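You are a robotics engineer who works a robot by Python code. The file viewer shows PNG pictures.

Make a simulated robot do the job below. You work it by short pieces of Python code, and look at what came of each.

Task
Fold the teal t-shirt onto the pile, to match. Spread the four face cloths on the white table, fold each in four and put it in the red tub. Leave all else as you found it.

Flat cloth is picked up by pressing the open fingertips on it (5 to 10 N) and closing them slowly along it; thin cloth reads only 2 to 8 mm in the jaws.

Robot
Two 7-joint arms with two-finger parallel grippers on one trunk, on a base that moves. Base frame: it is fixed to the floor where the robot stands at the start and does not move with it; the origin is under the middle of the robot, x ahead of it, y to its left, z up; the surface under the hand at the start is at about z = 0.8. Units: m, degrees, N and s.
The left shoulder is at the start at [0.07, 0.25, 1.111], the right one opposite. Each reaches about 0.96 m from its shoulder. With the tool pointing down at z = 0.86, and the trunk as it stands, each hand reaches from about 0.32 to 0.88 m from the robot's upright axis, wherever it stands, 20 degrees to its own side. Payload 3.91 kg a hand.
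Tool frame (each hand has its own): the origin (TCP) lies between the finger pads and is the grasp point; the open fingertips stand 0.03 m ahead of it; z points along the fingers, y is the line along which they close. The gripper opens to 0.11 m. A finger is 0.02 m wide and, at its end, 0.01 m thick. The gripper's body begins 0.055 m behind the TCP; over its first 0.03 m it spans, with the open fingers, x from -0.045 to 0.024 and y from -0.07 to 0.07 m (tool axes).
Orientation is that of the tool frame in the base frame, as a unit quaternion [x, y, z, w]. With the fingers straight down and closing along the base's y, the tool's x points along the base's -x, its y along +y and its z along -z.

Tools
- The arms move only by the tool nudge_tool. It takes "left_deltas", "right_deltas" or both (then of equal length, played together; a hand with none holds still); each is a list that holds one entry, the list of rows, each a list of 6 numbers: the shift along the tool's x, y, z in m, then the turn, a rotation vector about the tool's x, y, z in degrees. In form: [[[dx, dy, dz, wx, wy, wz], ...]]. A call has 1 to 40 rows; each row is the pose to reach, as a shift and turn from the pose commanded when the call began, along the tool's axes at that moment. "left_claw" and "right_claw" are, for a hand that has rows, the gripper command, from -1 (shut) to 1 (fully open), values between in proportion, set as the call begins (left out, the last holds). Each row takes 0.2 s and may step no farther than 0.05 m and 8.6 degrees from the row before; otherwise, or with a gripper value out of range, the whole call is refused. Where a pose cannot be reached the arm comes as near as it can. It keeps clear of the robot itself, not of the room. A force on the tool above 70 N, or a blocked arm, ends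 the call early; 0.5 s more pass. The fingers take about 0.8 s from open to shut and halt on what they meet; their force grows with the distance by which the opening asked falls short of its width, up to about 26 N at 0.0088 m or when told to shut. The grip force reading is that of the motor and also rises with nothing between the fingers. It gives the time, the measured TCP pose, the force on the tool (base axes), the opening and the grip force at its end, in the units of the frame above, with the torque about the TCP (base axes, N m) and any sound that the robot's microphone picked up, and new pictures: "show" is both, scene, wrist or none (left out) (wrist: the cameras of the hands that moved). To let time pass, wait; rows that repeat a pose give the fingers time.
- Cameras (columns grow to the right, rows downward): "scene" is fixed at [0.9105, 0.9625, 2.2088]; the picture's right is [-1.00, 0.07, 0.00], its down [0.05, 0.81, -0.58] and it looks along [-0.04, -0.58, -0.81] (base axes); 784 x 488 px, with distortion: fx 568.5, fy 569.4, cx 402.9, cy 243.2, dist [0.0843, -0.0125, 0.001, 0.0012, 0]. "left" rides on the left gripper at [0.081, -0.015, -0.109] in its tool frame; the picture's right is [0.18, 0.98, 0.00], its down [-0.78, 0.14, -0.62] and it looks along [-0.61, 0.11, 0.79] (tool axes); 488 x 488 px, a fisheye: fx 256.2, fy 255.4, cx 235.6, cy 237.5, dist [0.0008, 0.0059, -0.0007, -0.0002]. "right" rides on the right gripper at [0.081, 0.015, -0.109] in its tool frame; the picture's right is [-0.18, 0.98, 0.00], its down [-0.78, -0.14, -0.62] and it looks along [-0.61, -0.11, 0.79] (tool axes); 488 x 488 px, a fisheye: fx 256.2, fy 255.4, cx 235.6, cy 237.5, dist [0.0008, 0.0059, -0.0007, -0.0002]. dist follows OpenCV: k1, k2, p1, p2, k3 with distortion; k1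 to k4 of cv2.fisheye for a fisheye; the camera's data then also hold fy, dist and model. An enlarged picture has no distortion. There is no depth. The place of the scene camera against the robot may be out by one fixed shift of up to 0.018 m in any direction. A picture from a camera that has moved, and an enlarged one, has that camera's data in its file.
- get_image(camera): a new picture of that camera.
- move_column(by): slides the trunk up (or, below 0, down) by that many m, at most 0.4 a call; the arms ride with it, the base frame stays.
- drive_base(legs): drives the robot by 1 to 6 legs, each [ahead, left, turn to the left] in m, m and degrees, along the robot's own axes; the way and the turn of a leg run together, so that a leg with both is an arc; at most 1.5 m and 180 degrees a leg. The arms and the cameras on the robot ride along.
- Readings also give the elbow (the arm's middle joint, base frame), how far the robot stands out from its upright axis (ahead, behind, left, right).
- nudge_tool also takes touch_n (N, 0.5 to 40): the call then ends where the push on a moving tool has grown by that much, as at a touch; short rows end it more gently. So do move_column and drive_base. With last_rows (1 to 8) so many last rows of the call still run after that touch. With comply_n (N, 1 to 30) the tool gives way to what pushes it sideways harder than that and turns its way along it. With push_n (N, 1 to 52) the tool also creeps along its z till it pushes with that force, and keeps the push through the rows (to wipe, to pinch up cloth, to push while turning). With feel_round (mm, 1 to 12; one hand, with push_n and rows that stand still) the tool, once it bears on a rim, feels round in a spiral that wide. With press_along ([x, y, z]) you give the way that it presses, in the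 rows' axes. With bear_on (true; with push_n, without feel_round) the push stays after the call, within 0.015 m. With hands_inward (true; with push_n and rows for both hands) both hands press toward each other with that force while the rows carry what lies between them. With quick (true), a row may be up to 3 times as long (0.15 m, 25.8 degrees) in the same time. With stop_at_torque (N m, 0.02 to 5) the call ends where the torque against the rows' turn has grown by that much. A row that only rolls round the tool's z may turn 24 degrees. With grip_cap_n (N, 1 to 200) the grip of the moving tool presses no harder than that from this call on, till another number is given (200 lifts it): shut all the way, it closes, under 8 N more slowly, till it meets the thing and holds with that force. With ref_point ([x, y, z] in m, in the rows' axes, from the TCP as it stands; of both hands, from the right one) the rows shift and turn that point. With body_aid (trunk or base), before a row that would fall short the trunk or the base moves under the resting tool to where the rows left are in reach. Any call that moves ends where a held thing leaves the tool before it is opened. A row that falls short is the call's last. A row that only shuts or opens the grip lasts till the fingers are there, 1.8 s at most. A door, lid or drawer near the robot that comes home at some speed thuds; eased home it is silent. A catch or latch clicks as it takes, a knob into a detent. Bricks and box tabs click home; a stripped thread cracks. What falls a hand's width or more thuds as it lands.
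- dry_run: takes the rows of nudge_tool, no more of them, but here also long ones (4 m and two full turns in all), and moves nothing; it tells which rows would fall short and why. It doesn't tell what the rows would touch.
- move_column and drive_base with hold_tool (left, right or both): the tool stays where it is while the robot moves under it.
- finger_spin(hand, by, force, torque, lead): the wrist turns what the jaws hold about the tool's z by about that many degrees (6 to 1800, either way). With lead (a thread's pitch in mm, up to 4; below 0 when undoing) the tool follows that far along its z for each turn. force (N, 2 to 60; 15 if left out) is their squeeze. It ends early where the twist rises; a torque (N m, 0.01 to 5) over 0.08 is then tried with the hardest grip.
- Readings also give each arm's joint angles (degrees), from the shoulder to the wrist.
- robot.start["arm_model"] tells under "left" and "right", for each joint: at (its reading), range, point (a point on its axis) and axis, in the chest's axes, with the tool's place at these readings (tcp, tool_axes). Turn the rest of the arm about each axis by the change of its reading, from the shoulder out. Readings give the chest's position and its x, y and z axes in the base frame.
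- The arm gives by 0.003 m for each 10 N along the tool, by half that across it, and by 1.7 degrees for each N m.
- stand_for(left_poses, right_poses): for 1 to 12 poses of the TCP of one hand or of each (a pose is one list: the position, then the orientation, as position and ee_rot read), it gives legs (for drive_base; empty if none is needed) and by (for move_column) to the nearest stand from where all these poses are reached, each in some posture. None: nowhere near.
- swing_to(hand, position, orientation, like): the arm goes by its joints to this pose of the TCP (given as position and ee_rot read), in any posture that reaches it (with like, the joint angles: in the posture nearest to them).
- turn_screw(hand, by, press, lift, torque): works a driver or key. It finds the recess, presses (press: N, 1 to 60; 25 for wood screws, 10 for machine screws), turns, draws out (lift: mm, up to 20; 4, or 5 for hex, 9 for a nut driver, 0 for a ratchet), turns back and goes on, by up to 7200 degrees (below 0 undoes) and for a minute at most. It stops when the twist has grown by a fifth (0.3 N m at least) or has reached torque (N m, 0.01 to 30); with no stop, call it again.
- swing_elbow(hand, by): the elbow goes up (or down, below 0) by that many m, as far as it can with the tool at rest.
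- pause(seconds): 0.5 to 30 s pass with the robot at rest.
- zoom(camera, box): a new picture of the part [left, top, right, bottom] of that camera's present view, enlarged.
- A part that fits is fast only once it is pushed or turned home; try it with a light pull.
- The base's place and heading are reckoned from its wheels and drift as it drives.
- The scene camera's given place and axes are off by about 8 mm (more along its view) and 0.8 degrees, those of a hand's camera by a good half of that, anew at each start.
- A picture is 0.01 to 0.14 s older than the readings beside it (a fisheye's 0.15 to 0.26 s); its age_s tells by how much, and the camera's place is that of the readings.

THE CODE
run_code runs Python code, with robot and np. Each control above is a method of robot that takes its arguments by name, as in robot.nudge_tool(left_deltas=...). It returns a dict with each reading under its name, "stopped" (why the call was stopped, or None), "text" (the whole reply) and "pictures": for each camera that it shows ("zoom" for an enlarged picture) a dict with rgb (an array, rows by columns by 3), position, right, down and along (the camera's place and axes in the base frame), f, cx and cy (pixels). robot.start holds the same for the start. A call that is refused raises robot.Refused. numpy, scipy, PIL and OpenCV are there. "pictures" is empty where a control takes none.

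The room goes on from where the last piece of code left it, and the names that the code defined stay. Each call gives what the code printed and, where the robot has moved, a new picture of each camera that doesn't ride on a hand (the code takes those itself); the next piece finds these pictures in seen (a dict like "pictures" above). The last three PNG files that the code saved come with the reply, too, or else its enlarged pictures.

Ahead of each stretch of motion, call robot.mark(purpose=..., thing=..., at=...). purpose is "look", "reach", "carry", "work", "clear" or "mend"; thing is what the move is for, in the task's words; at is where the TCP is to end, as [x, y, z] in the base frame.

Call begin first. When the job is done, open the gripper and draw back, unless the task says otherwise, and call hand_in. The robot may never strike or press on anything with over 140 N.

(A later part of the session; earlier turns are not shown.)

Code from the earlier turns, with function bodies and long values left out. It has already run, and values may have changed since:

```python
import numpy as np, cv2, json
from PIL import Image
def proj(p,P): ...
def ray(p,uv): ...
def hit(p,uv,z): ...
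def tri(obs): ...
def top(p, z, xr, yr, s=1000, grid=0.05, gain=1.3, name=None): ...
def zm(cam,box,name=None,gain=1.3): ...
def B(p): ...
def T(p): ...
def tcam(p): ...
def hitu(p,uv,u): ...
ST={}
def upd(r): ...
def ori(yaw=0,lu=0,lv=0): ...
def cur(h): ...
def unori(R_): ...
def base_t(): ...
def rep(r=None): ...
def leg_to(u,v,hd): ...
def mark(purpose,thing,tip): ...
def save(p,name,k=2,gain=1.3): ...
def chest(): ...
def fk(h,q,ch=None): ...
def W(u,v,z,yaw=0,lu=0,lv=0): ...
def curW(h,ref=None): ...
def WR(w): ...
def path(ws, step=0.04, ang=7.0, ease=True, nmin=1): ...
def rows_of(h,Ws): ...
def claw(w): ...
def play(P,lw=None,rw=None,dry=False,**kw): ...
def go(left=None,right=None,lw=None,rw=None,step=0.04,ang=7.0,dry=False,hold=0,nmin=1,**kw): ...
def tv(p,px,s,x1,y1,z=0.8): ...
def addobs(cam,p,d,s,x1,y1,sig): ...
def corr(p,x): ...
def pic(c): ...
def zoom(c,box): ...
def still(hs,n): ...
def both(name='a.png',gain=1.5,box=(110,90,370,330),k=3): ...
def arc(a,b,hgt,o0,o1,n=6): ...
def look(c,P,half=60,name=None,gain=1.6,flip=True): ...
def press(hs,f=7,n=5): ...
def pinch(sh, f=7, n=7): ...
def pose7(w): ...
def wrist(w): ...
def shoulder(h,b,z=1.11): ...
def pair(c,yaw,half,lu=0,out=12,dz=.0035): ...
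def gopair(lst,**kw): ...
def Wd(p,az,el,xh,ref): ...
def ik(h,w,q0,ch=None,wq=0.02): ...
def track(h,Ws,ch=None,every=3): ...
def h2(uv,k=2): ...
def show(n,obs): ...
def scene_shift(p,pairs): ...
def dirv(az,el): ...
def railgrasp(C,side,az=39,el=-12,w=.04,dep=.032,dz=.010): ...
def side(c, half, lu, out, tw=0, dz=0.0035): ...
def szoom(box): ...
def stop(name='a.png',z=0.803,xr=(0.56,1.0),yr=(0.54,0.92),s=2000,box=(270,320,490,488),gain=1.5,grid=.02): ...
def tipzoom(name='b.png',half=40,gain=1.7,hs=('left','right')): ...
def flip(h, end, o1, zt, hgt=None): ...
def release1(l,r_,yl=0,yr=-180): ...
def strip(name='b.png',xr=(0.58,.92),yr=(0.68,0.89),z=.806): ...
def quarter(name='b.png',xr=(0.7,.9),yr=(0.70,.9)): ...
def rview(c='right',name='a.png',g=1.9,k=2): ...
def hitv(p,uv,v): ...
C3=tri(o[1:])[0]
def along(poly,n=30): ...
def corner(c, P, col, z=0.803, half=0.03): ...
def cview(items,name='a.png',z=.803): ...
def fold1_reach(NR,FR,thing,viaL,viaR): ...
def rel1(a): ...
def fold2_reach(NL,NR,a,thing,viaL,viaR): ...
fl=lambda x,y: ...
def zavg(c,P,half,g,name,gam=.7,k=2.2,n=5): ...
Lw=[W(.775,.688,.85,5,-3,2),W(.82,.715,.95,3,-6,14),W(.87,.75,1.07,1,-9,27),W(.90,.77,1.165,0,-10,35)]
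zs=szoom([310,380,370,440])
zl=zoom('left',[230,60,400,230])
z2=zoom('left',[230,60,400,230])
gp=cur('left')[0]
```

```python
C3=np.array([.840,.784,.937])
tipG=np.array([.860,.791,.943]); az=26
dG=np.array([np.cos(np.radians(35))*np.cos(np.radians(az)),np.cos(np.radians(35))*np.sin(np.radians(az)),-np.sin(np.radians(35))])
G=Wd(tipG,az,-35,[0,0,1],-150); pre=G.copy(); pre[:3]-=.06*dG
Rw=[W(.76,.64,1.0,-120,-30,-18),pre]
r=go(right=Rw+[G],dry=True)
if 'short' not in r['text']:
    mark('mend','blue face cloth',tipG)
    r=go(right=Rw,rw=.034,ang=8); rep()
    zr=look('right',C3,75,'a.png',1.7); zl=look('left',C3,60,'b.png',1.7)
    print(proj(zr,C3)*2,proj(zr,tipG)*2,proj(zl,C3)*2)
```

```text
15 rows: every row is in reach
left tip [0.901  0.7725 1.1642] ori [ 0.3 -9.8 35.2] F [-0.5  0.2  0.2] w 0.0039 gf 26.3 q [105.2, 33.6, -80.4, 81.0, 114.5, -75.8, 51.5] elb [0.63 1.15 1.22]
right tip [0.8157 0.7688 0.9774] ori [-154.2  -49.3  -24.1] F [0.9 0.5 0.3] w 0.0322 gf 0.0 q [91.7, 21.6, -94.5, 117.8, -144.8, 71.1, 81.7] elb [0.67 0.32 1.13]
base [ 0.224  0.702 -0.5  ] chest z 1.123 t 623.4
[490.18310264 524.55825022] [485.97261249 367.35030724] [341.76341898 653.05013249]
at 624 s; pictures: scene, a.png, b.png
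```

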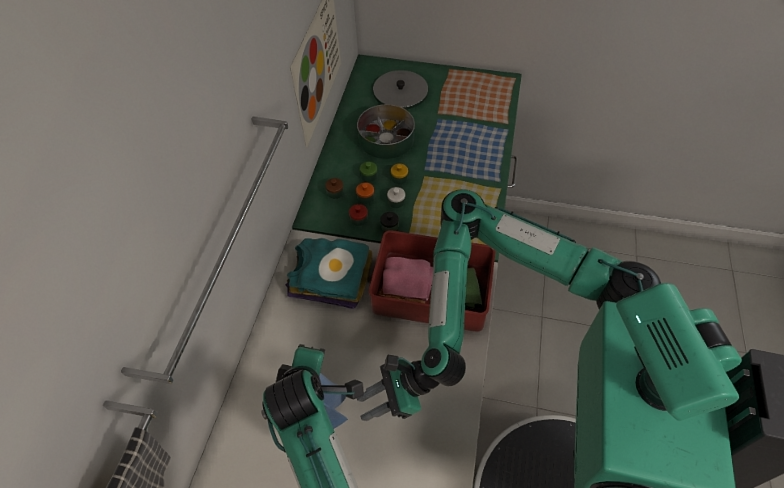

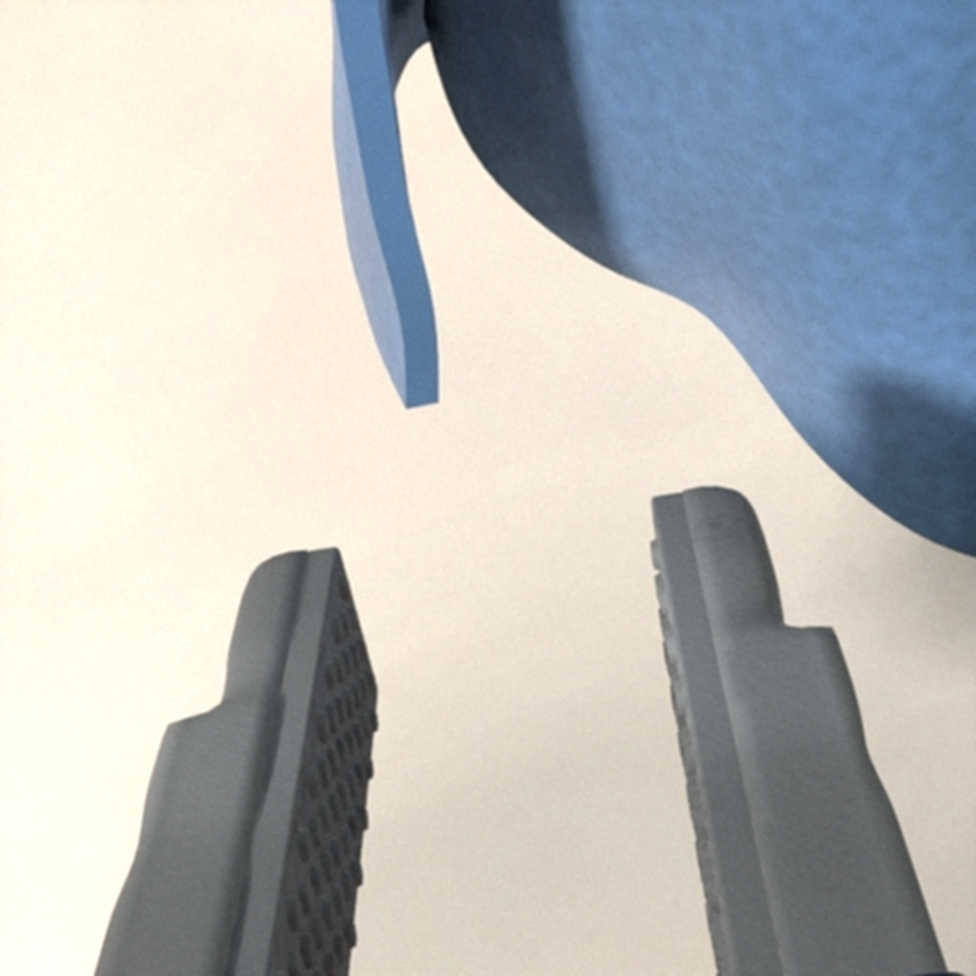

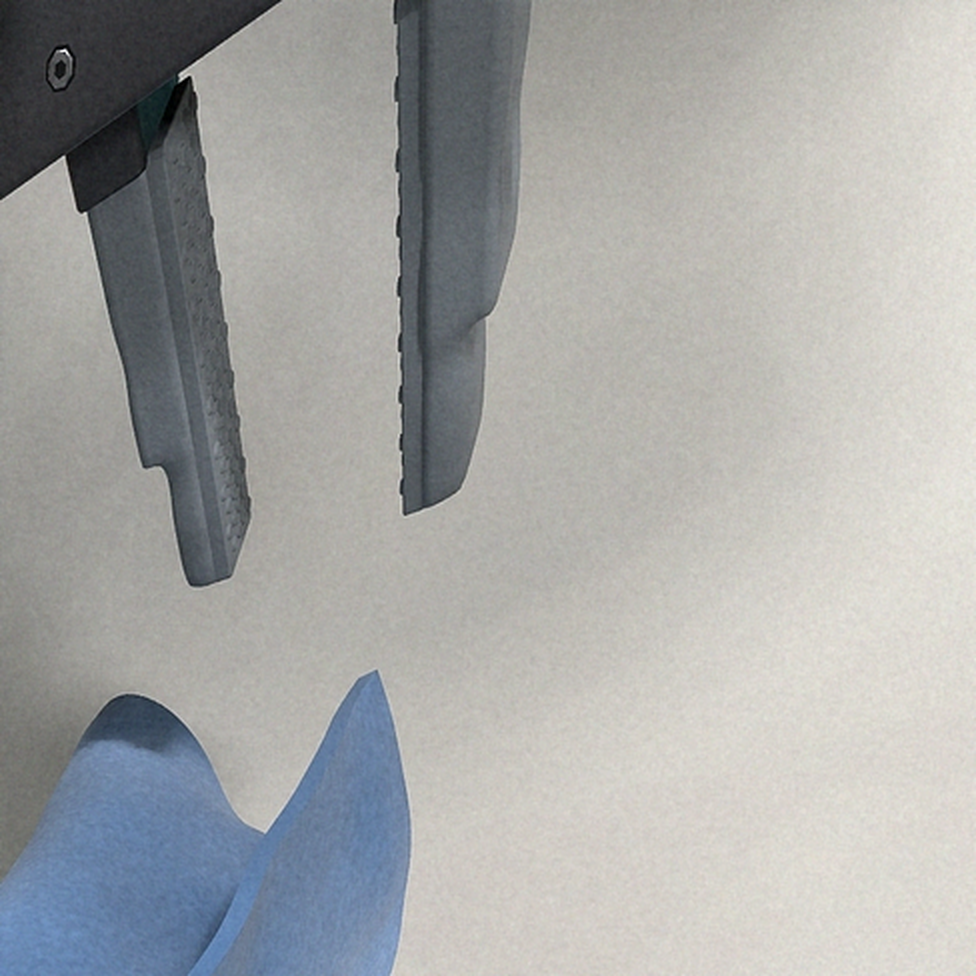

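```python
D,e=tri([(zr,np.array([422,405])/2),(zl,np.array([368,674])/2)]); print(D.round(4),e,np.linalg.norm(D-cur('left')[0]))
eu=np.array([(368,674),(335,725),(300,785),(265,845),(230,920),(200,970)],float)/2
for b in((415,290),(390,190),(368,90),(358,5)):
    c=[(tri([(zl,e),(zr,np.array(b)/2)])) for e in along(eu)]; i=int(np.argmin([x[1][0] for x in c])); print('up',b,c[i][0].round(4),np.round(c[i][1],4))
z2=look('right',C3,75,'c.png',1.7); print(np.abs(z2['rgb'].astype(int)-zr['rgb']).mean())
```

```text
[0.8428 0.7936 0.9575] [0.0026704407204446476, 0.0026704407204450127] 0.21575314303764753
up (415, 290) [0.8548 0.7947 0.968 ] [0.0001 0.0001]
up (390, 190) [0.858  0.7961 0.9826] [0.0001 0.0001]
up (368, 90) [0.861  0.7972 0.995 ] [0.0001 0.0001]
up (358, 5) [0.8649 0.7979 1.0029] [0.0001 0.0001]
6.097247883633432
at 624 s; pictures: c.png
```

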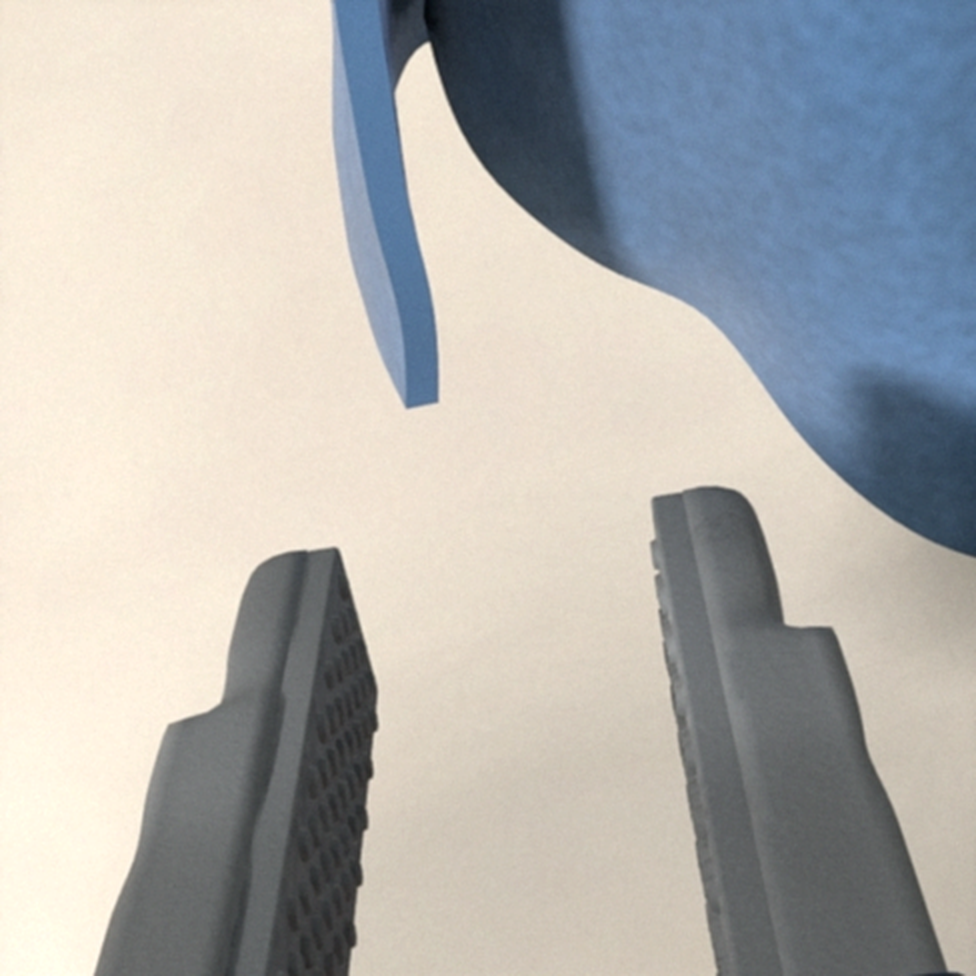

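```python
G2=Wd(np.array([.864,.7985,.9605]),25,-35,[0,0,1],-155)
mid=G2.copy(); mid[:3]-=.028*dG; mid[2]-=.004
r=go(right=[mid,G2],step=.025)
r=play(still(['right'],2),rw=0,grip_cap_n=200); rep()
zr=look('right',D,75,'c.png',1.7)
if ST['right_grip_width']>.0015:
    Lw=[W(.903,.78,1.16,0,-10,34),W(.908,.80,1.15,0,-10,33),W(.915,.826,1.13,0,-10,32)]
    Rw=[W(.868,.725,.98,-138,-40,-28),W(.89,.64,1.045,-112,-24,-25),W(.915,.616,1.13,-90,-10,-20)]
    r=go(left=Lw,right=Rw,dry=True)
    if 'short' not in r['text']:
        mark('mend','blue face cloth',[.915,.616,1.13])
        r=go(left=Lw,right=Rw,step=.03); rep()
        both('a.png',box=(0,0,488,488),k=1.6)
        p=szoom([230,270,410,450]); save(p,'b.png',1.5,1.7)
```

```text
left tip [0.9014 0.7727 1.1642] ori [ 0.3 -9.8 35.2] F [-0.3  0.   0. ] w 0.0039 gf 26.1 q [105.3, 33.6, -80.4, 80.9, 114.5, -75.9, 51.5] elb [0.63 1.15 1.22]
right tip [0.8648 0.7992 0.9614] ori [-154.8  -49.8  -23.4] F [0.8 0.5 0.6] w 0.0031 gf 25.8 q [90.3, 16.6, -95.3, 107.0, -145.4, 66.6, 79.3] elb [0.68 0.35 1.12]
base [ 0.224  0.702 -0.5  ] chest z 1.1221 t 625.9
11 rows: every row is in reach
left tip [0.9143 0.8207 1.1303] ori [ -0.6 -10.   32.6] F [ -1.2 -12.1   1.9] w 0.0039 gf 26.0 q [102.6, 37.6, -80.7, 81.2, 112.6, -77.2, 46.1] elb [0.61 1.18 1.2 ]
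right tip [0.9136 0.6191 1.1296] ori [-90.   -9.8 -20.1] F [ 0.6 11.5 -2.3] w 0.0028 gf 25.9 q [111.2, 28.0, -91.8, 77.2, -68.1, 80.1, -39.8] elb [0.62 0.28 1.25]
base [ 0.224  0.702 -0.5  ] chest z 1.1226 t 629.0
at 630 s; pictures: scene, c.png, a.png, b.png
```

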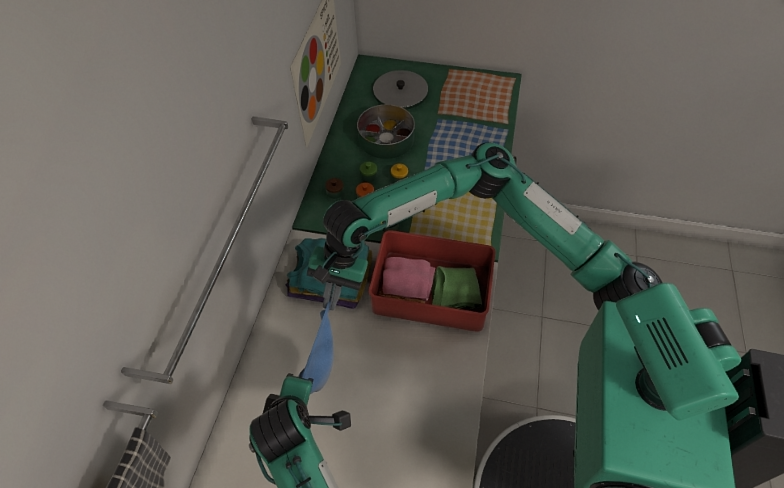

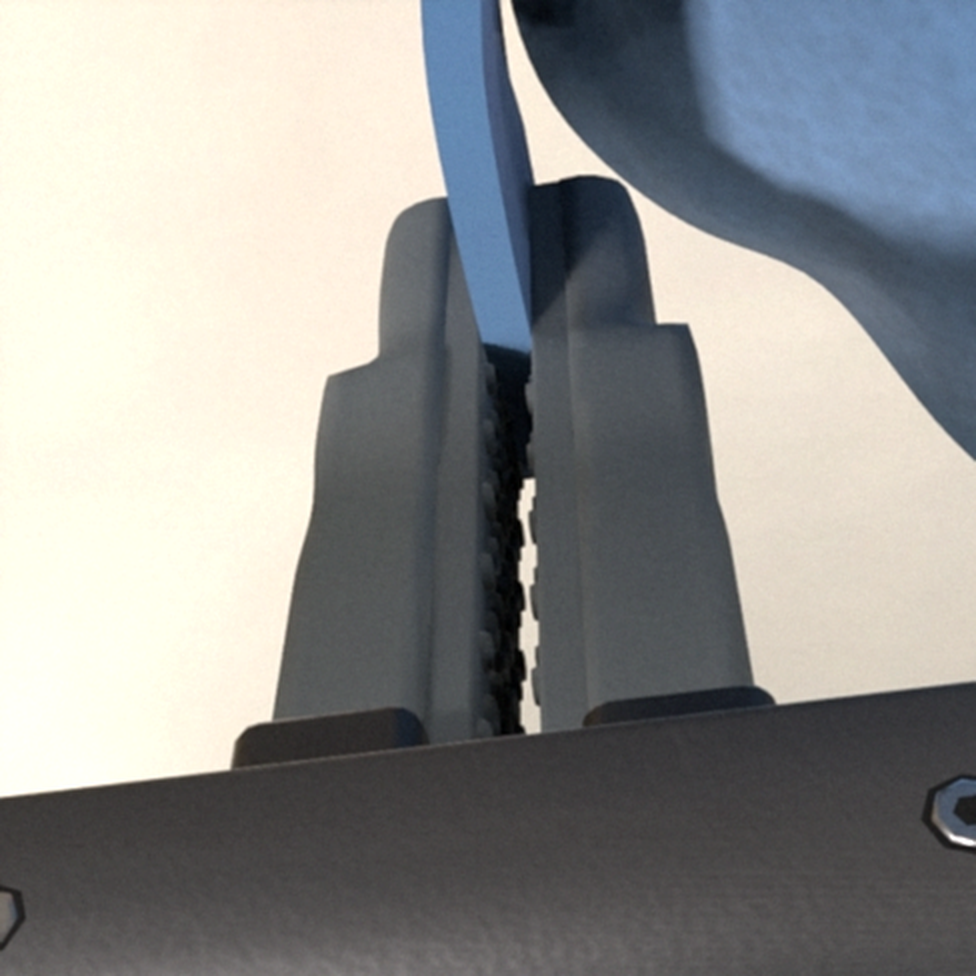

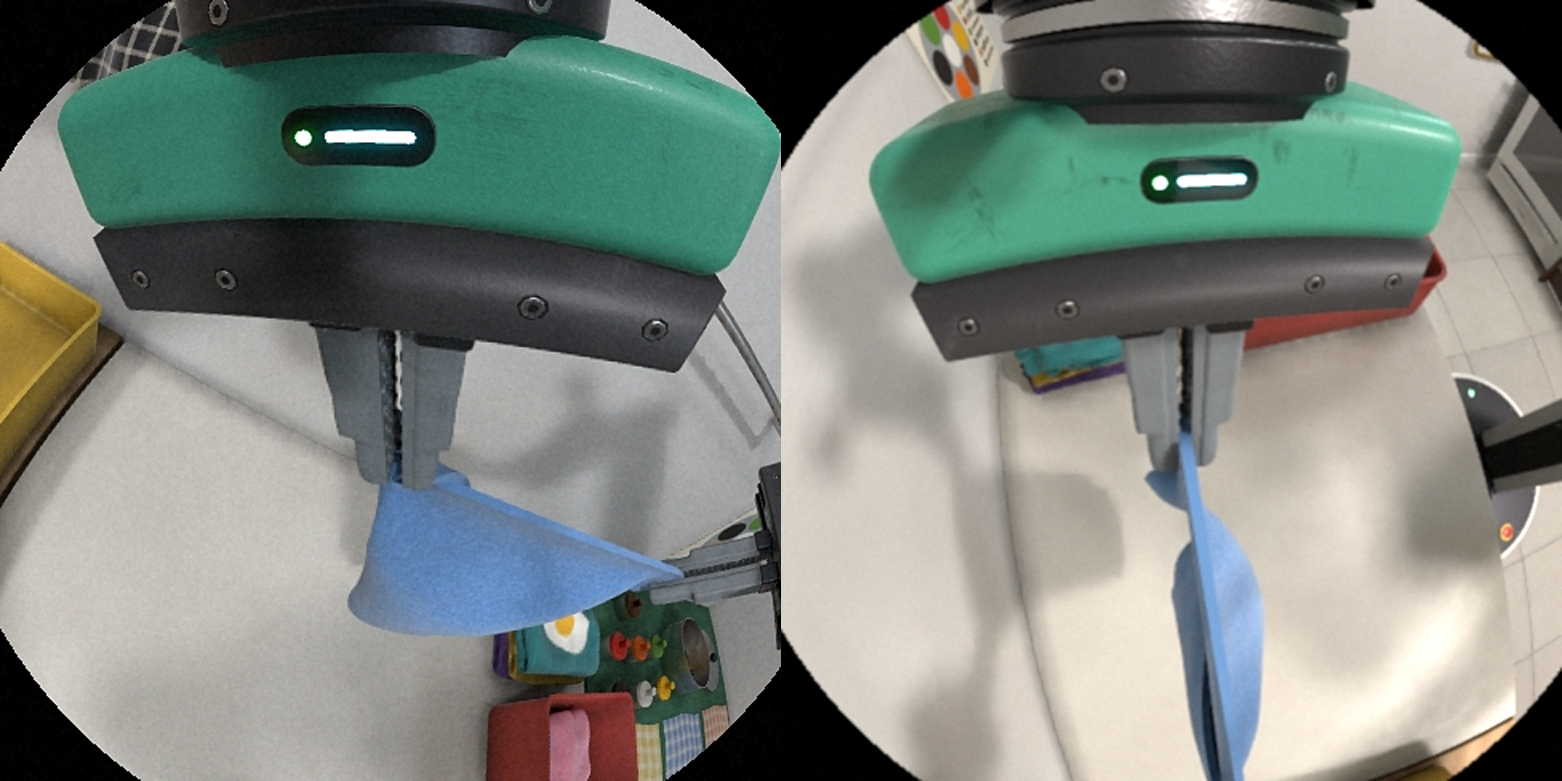

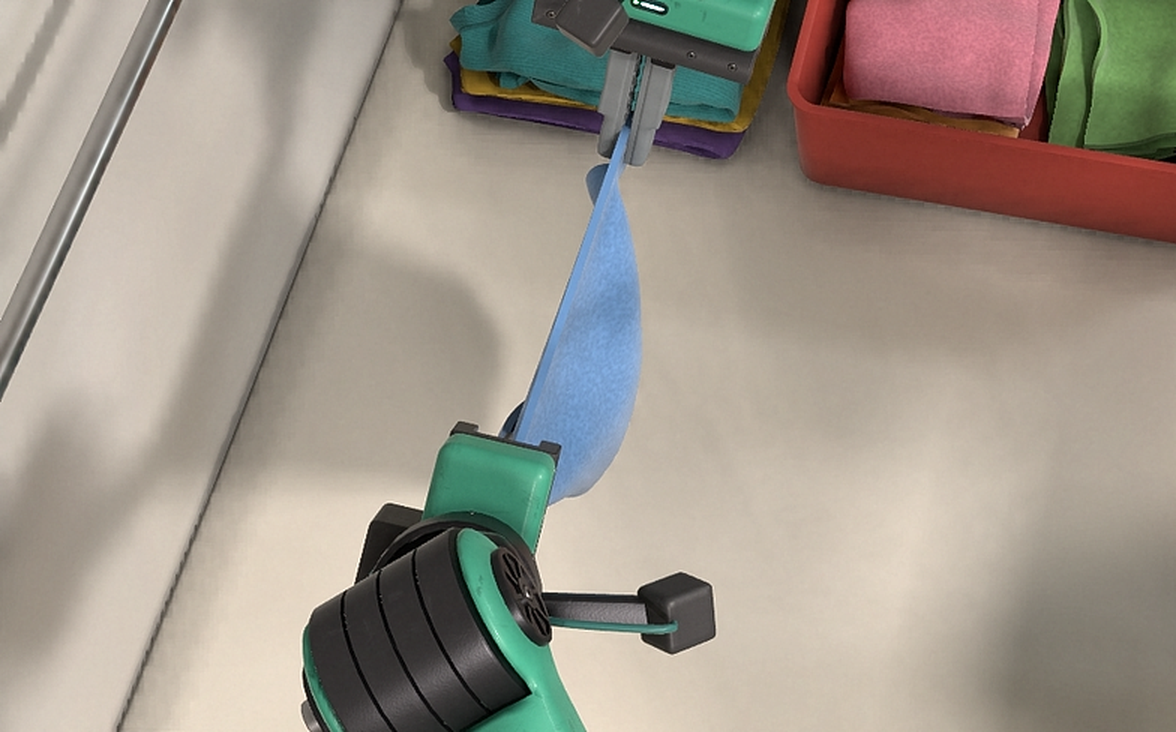

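```python
VC=.715; hf=.100
Lw=[W(.921,VC+hf-.001,1.12,-30,-10,29),W(.93,VC+hf,1.10,-62,-10,25),W(.94,VC+hf+.001,1.08,-90,-10,21)]
Rw=[W(.921,VC-hf+.003,1.122,-90,-10,-20),W(.93,VC-hf+.001,1.103,-90,-10,-20),W(.941,VC-hf,1.084,-90,-10,-20)]
r=go(left=Lw,right=Rw,dry=True)
if 'short' not in r['text']:
    mark('mend','blue face cloth',[.652,VC+hf,.813])
    r=go(left=Lw,right=Rw,step=.03,ang=8); rep()
    both('a.png',box=(0,0,488,488),k=1.6)
    p=szoom([230,270,410,450]); save(p,'b.png',1.5,1.7)
```

```text
15 rows: every row is in reach
left tip [0.941  0.8207 1.0801] ori [-89.9 -10.   20.8] F [-0.5 -1.4  0.7] w 0.0039 gf 25.9 q [99.6, 31.9, -80.8, 76.8, 101.4, -83.4, -42.6] elb [0.64 1.14 1.18]
right tip [0.9422 0.6111 1.0838] ori [-90.1 -10.1 -19.9] F [-0.   1.2 -0.8] w 0.0028 gf 25.8 q [107.1, 27.4, -92.9, 74.3, -70.7, 77.2, -43.0] elb [0.63 0.28 1.23]
base [ 0.224  0.702 -0.5  ] chest z 1.1228 t 633.1
at 634 s; pictures: scene, a.png, b.png
```

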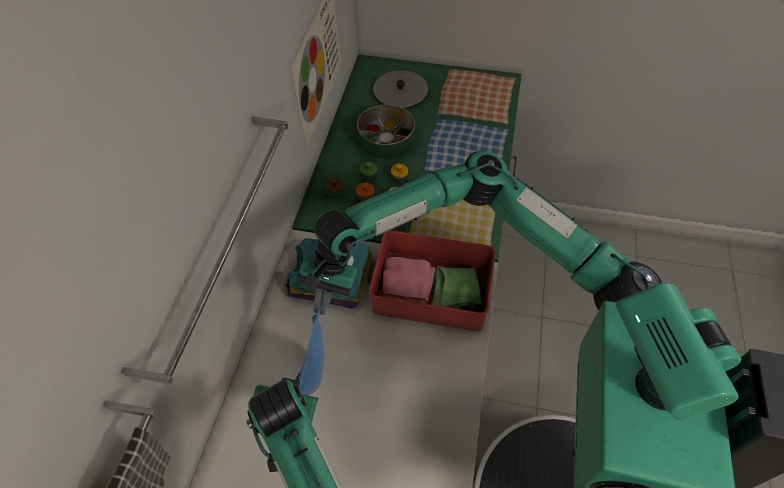

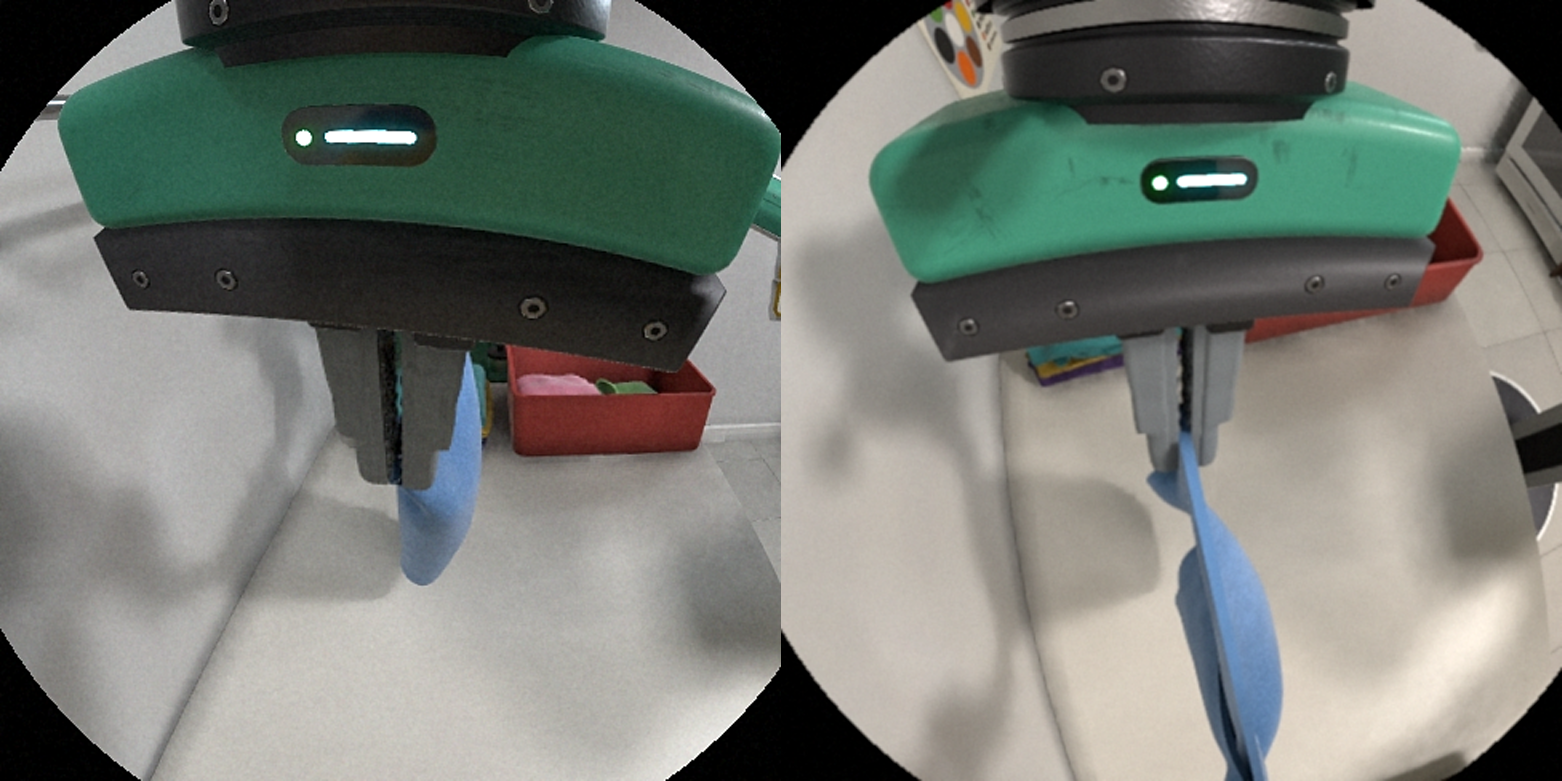

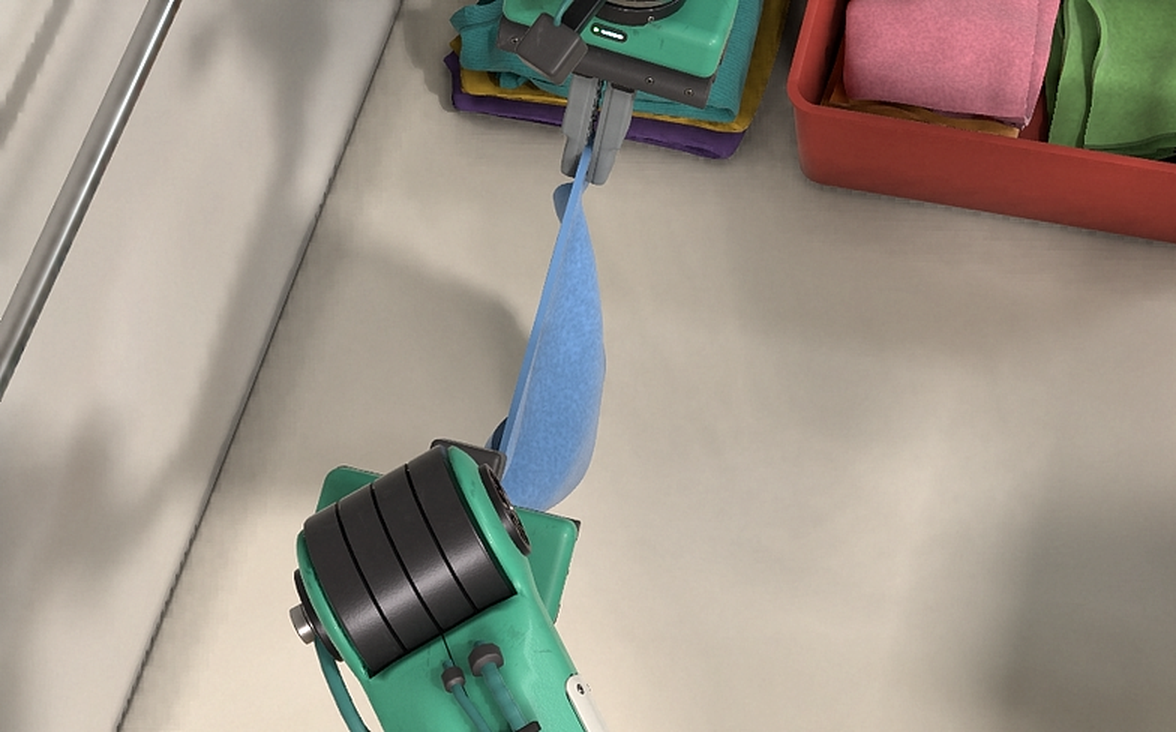

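```python
zr=zoom('right',[130,0,310,200]); im=np.clip(zr['rgb']*1.7,0,255).astype(np.uint8)[::-1,::-1]; Image.fromarray(cv2.resize(im,None,fx=2,fy=2,interpolation=cv2.INTER_CUBIC)).save('a.png')
zl=zoom('left',[150,100,290,260]); im=np.clip(zl['rgb']*1.9,0,255).astype(np.uint8)[::-1,::-1]; Image.fromarray(cv2.resize(im,None,fx=2,fy=2,interpolation=cv2.INTER_CUBIC)).save('b.png')
```

```text
at 634 s; pictures: a.png, b.png
```

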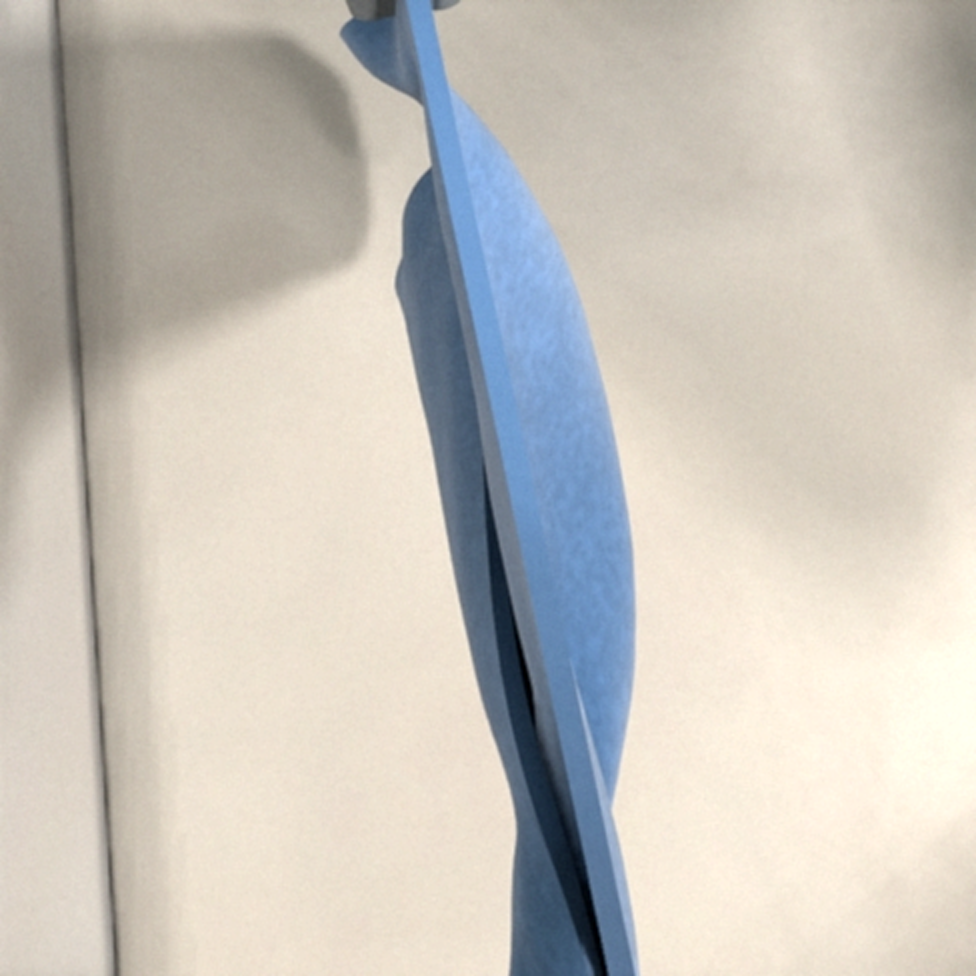

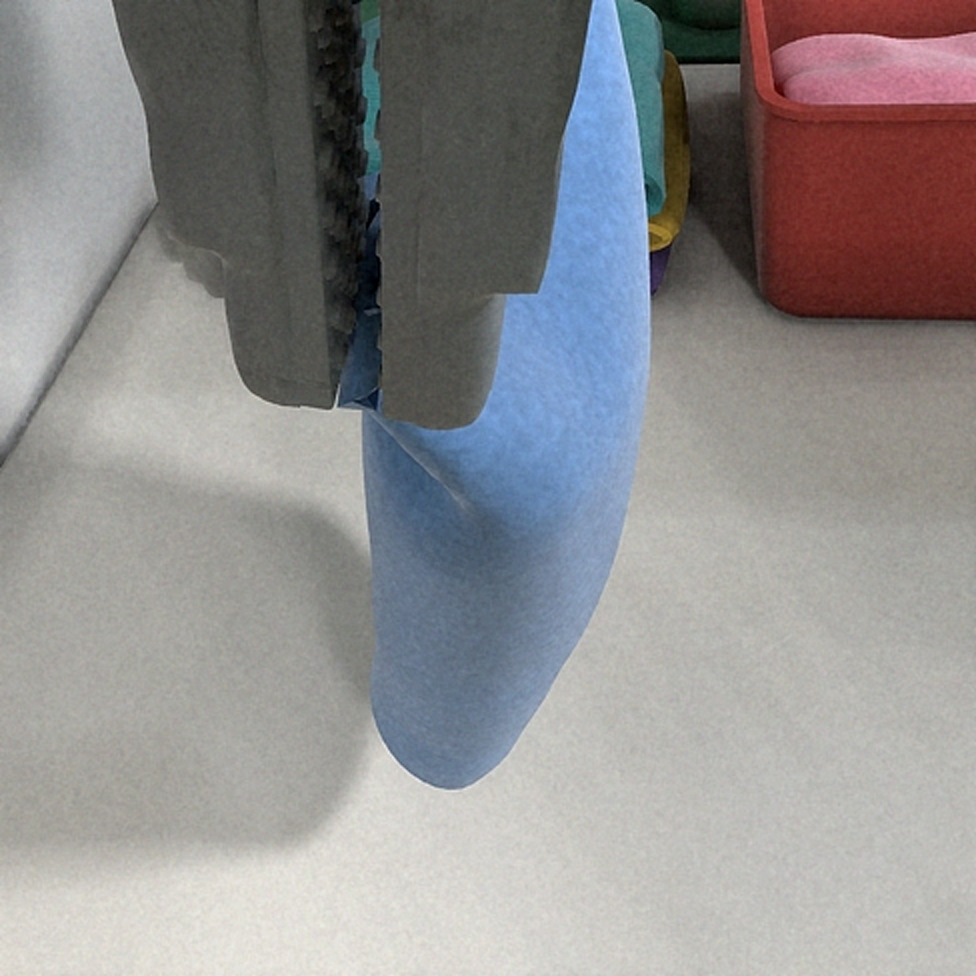

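```python
am=robot.start['arm_model']['left']
try:
    print([j['range'] for j in am['joints']])
except Exception as e:
    print(am)
Lw=[W(.94,.812,1.085,-60,-10,24),W(.94,.803,1.09,0,-10,26),W(.94,.797,1.09,60,-10,26),W(.94,.795,1.09,110,-10,26)]
r=go(left=Lw,dry=True)
```

```text
{'at': [154.44, 33.44, -137.05, 65.21, 135.89, -109.67, 17.95], 'range': [[-66.0, 170.0], [-23.0, 147.0], [-147.0, 147.0], [2.0, 144.0], [-164.0, 164.0], [-115.0, 115.0], [-172.0, 172.0]], 'point': [[0.0664, 0.1732, 0.0007], [0.0664, 0.2488, 0.0008], [0.1093, 0.3148, 0.0914], [0.2259, 0.4575, 0.3032], [0.3316, 0.4384, 0.3568], [0.5571, 0.3666, 0.4421], [0.5572, 0.3665, 0.3871]], 'axis': [[0.0, -1.0, -0.0011], [-0.9035, -0.0005, 0.4285], [-0.3576, -0.5502, -0.7546], [0.4428, 0.6115, -0.6557], [-0.8964, 0.2856, -0.339], [-0.304, -0.9527, 0.0012], [-0.0021, 0.002, 1.0]], 'slides': [False, False, False, False, False, False, False], 'tcp': [0.5575, 0.3662, 0.2521], 'tool_axes': [[-1.0, -0.0045, -0.0021], [-0.0045, 1.0, -0.002], [0.0021, -0.002, -1.0]]}
30 rows: left hand would fall short: row 27, 28, 29, 30 (row 27: joint 7 at its end (1 is at the shoulder); short by 0.0 m and 45.0 degrees; another posture of the arm reaches the last pose; with body_aid the robot looks for a place from which the rows are in reach)
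at 634 s; pictures: scene
```

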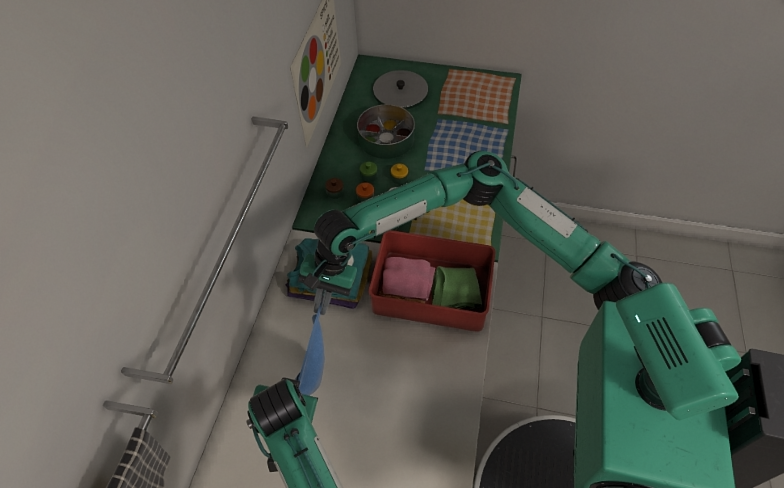

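```python
Lw=[W(.94,.812,1.085,-60,-10,23),W(.94,.803,1.09,0,-10,24),W(.94,.797,1.092,75,-10,24)]
r=go(left=Lw,dry=True,ang=8.3)
if 'short' not in r['text']:
    r=go(left=Lw,ang=8.3); rep()
    both('a.png',box=(0,0,488,488),k=1.6)
    p=szoom([230,270,410,450]); save(p,'b.png',1.5,1.7)
```

```text
21 rows: every row is in reach
left tip [0.9393 0.7971 1.092 ] ori [ 75.1 -10.2  23.8] F [-0.4  0.1  0.2] w 0.0039 gf 26.0 q [106.4, 30.8, -91.0, 76.3, 110.7, -76.0, 121.7] elb [0.63 1.14 1.22]
right tip [0.9421 0.6108 1.0842] ori [-90.1 -10.1 -19.9] F [ 0.1 -0.6 -0.6] w 0.0028 gf 26.2 q [107.2, 27.4, -92.9, 74.3, -70.7, 77.3, -43.0] elb [0.63 0.28 1.23]
base [ 0.224  0.702 -0.5  ] chest z 1.1221 t 639.6
at 640 s; pictures: scene, a.png, b.png
```

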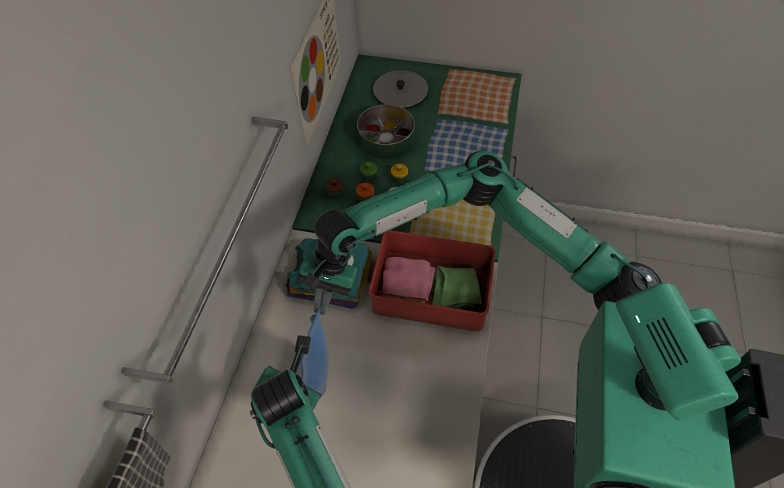

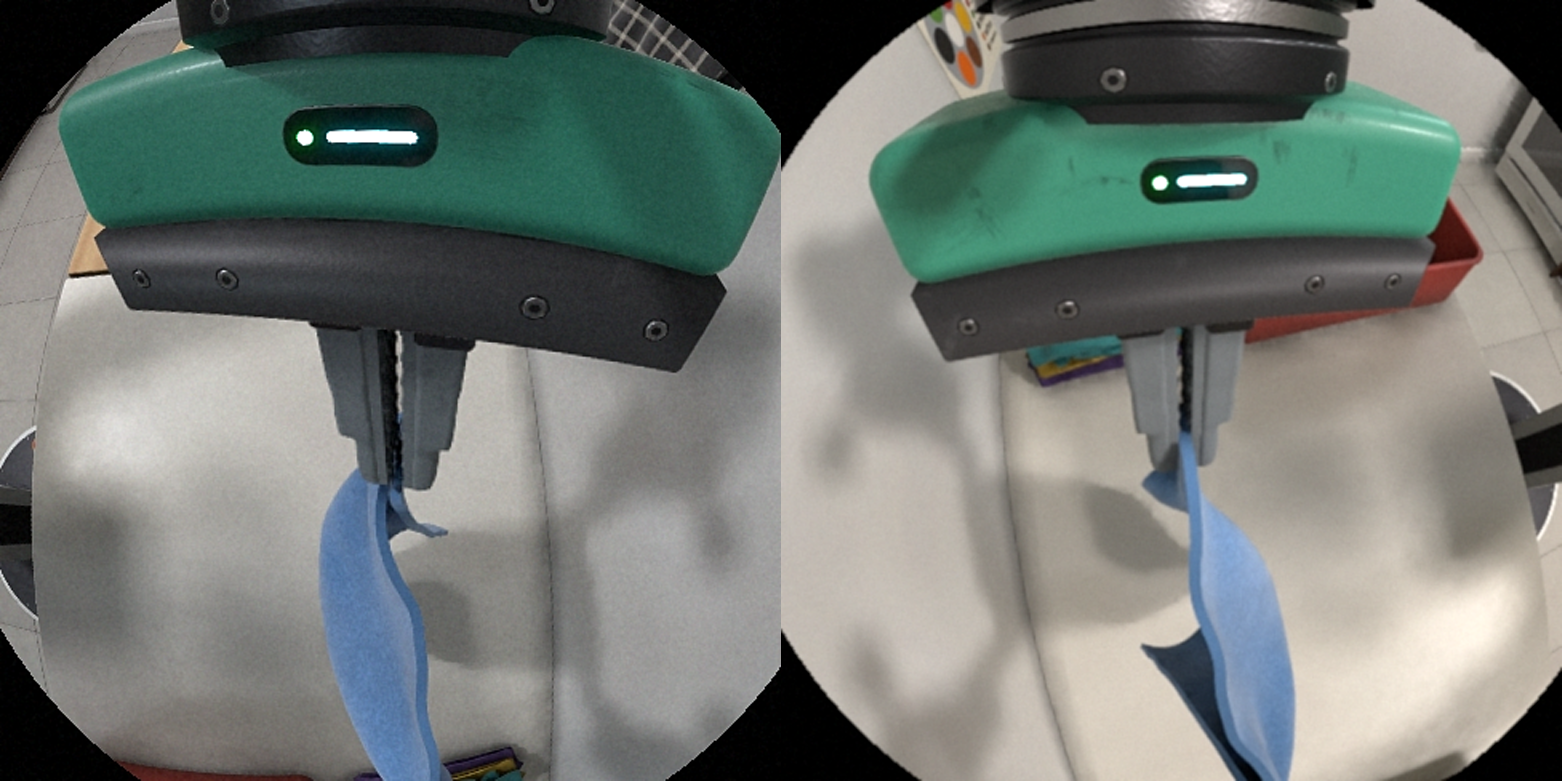

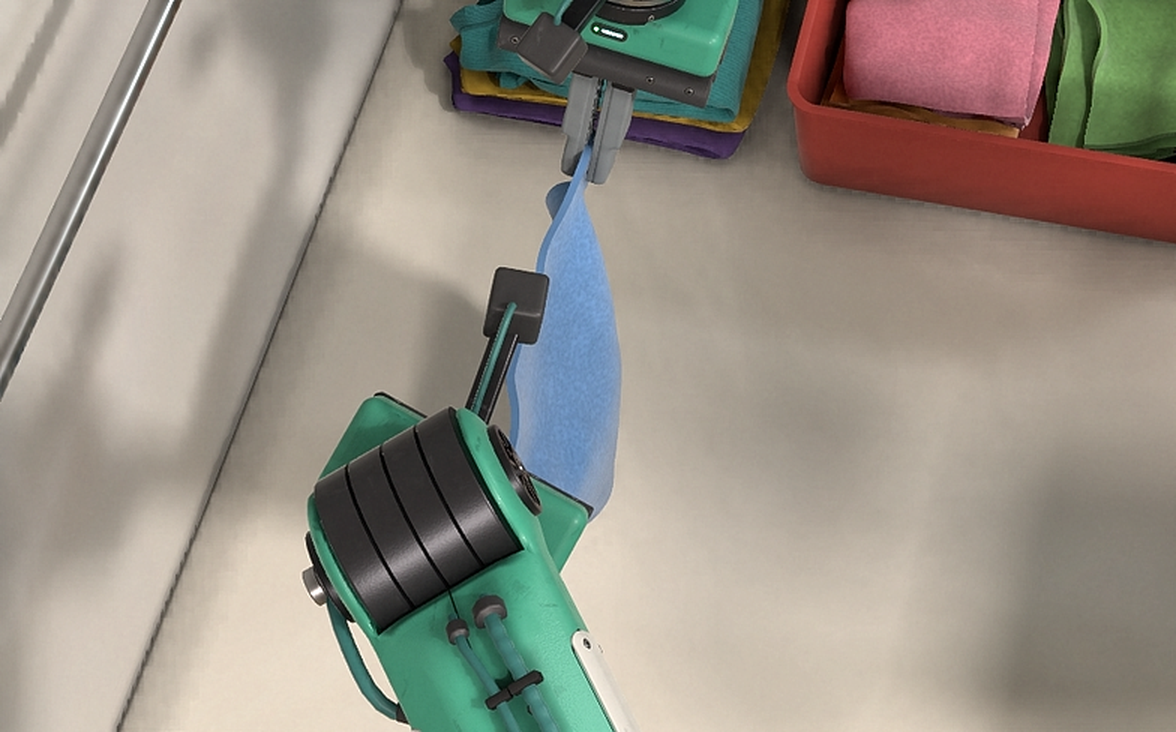

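```python
zl=zoom('left',[175,110,305,240]); im=np.clip(zl['rgb']*1.9,0,255).astype(np.uint8)[::-1,::-1]; Image.fromarray(cv2.resize(im,None,fx=2,fy=2,interpolation=cv2.INTER_CUBIC)).save('b.png')
zr=pic('right'); im=np.clip(zr['rgb']*1.6,0,255).astype(np.uint8)[::-1,::-1]; 
X=tri([(zl,(487.5-700/2,487.5-600/2)),(zr,(487.5-(1143-781)/1.6,487.5-646/1.6))]); print(X)
r=go(left=[W(.94,.80,1.092,110,-10,24)],dry=True)
```

```text
(array([1.03670033, 0.75230354, 0.84017996]), [0.0038636813494452036, 0.003863681349444747])
6 rows: every row is in reach
at 640 s; pictures: scene, b.png
```

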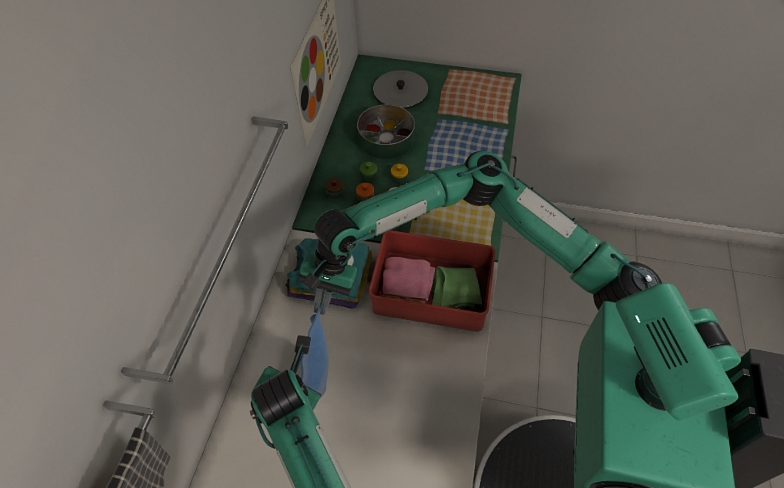

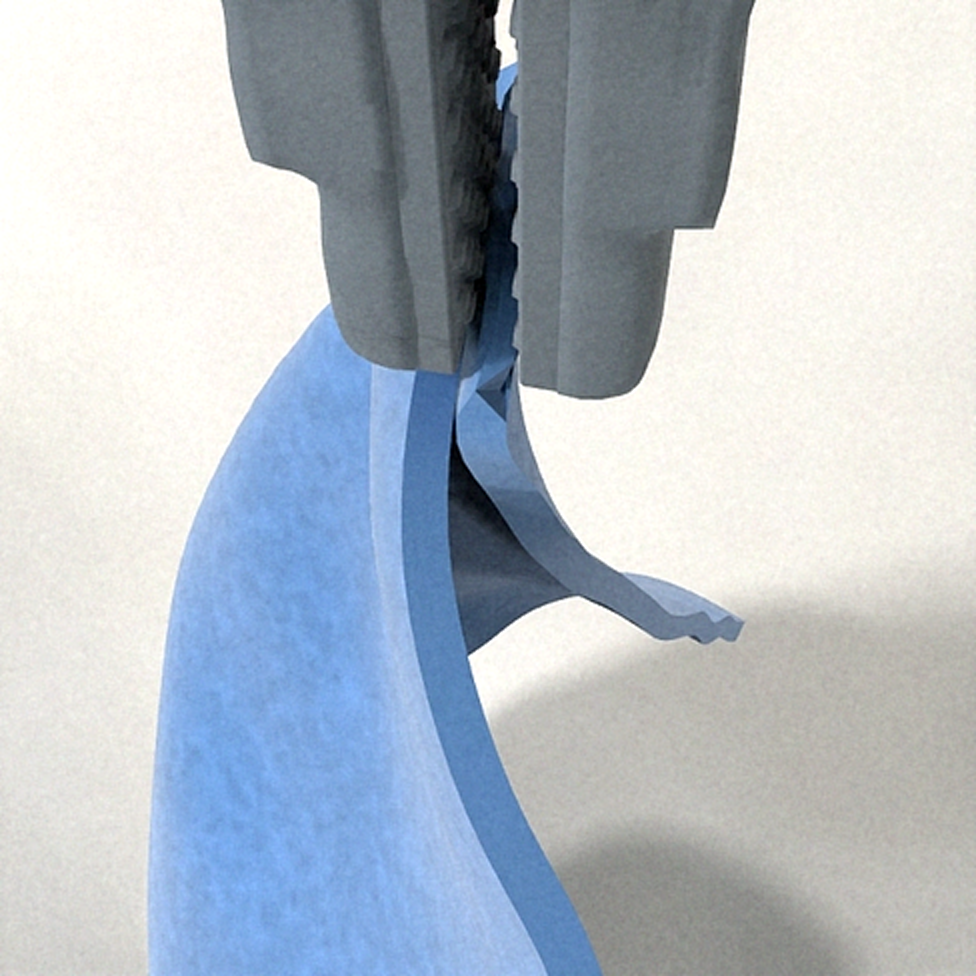

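```python
Lw=[W(.94,.803,1.09,112,-16,10)]
r=go(left=Lw,dry=True,ang=8.3)
if 'short' not in r['text']:
    r=go(left=Lw,ang=8.3); rep()
    both('a.png',box=(0,0,488,488),k=1.6)
```

```text
6 rows: every row is in reach
left tip [0.9403 0.8023 1.0896] ori [112.1 -15.6   9.8] F [-0.5  0.5  0.8] w 0.0039 gf 25.9 q [113.5, 27.2, -100.5, 78.9, 104.0, -77.0, 163.6] elb [0.63 1.11 1.26]
right tip [0.942  0.6109 1.0842] ori [-90.1 -10.1 -19.9] F [ 0.  -0.5 -0.5] w 0.0028 gf 25.7 q [107.2, 27.4, -92.9, 74.3, -70.7, 77.3, -43.0] elb [0.63 0.28 1.23]
base [ 0.224  0.702 -0.5  ] chest z 1.1224 t 641.9
at 643 s; pictures: scene, a.png
```

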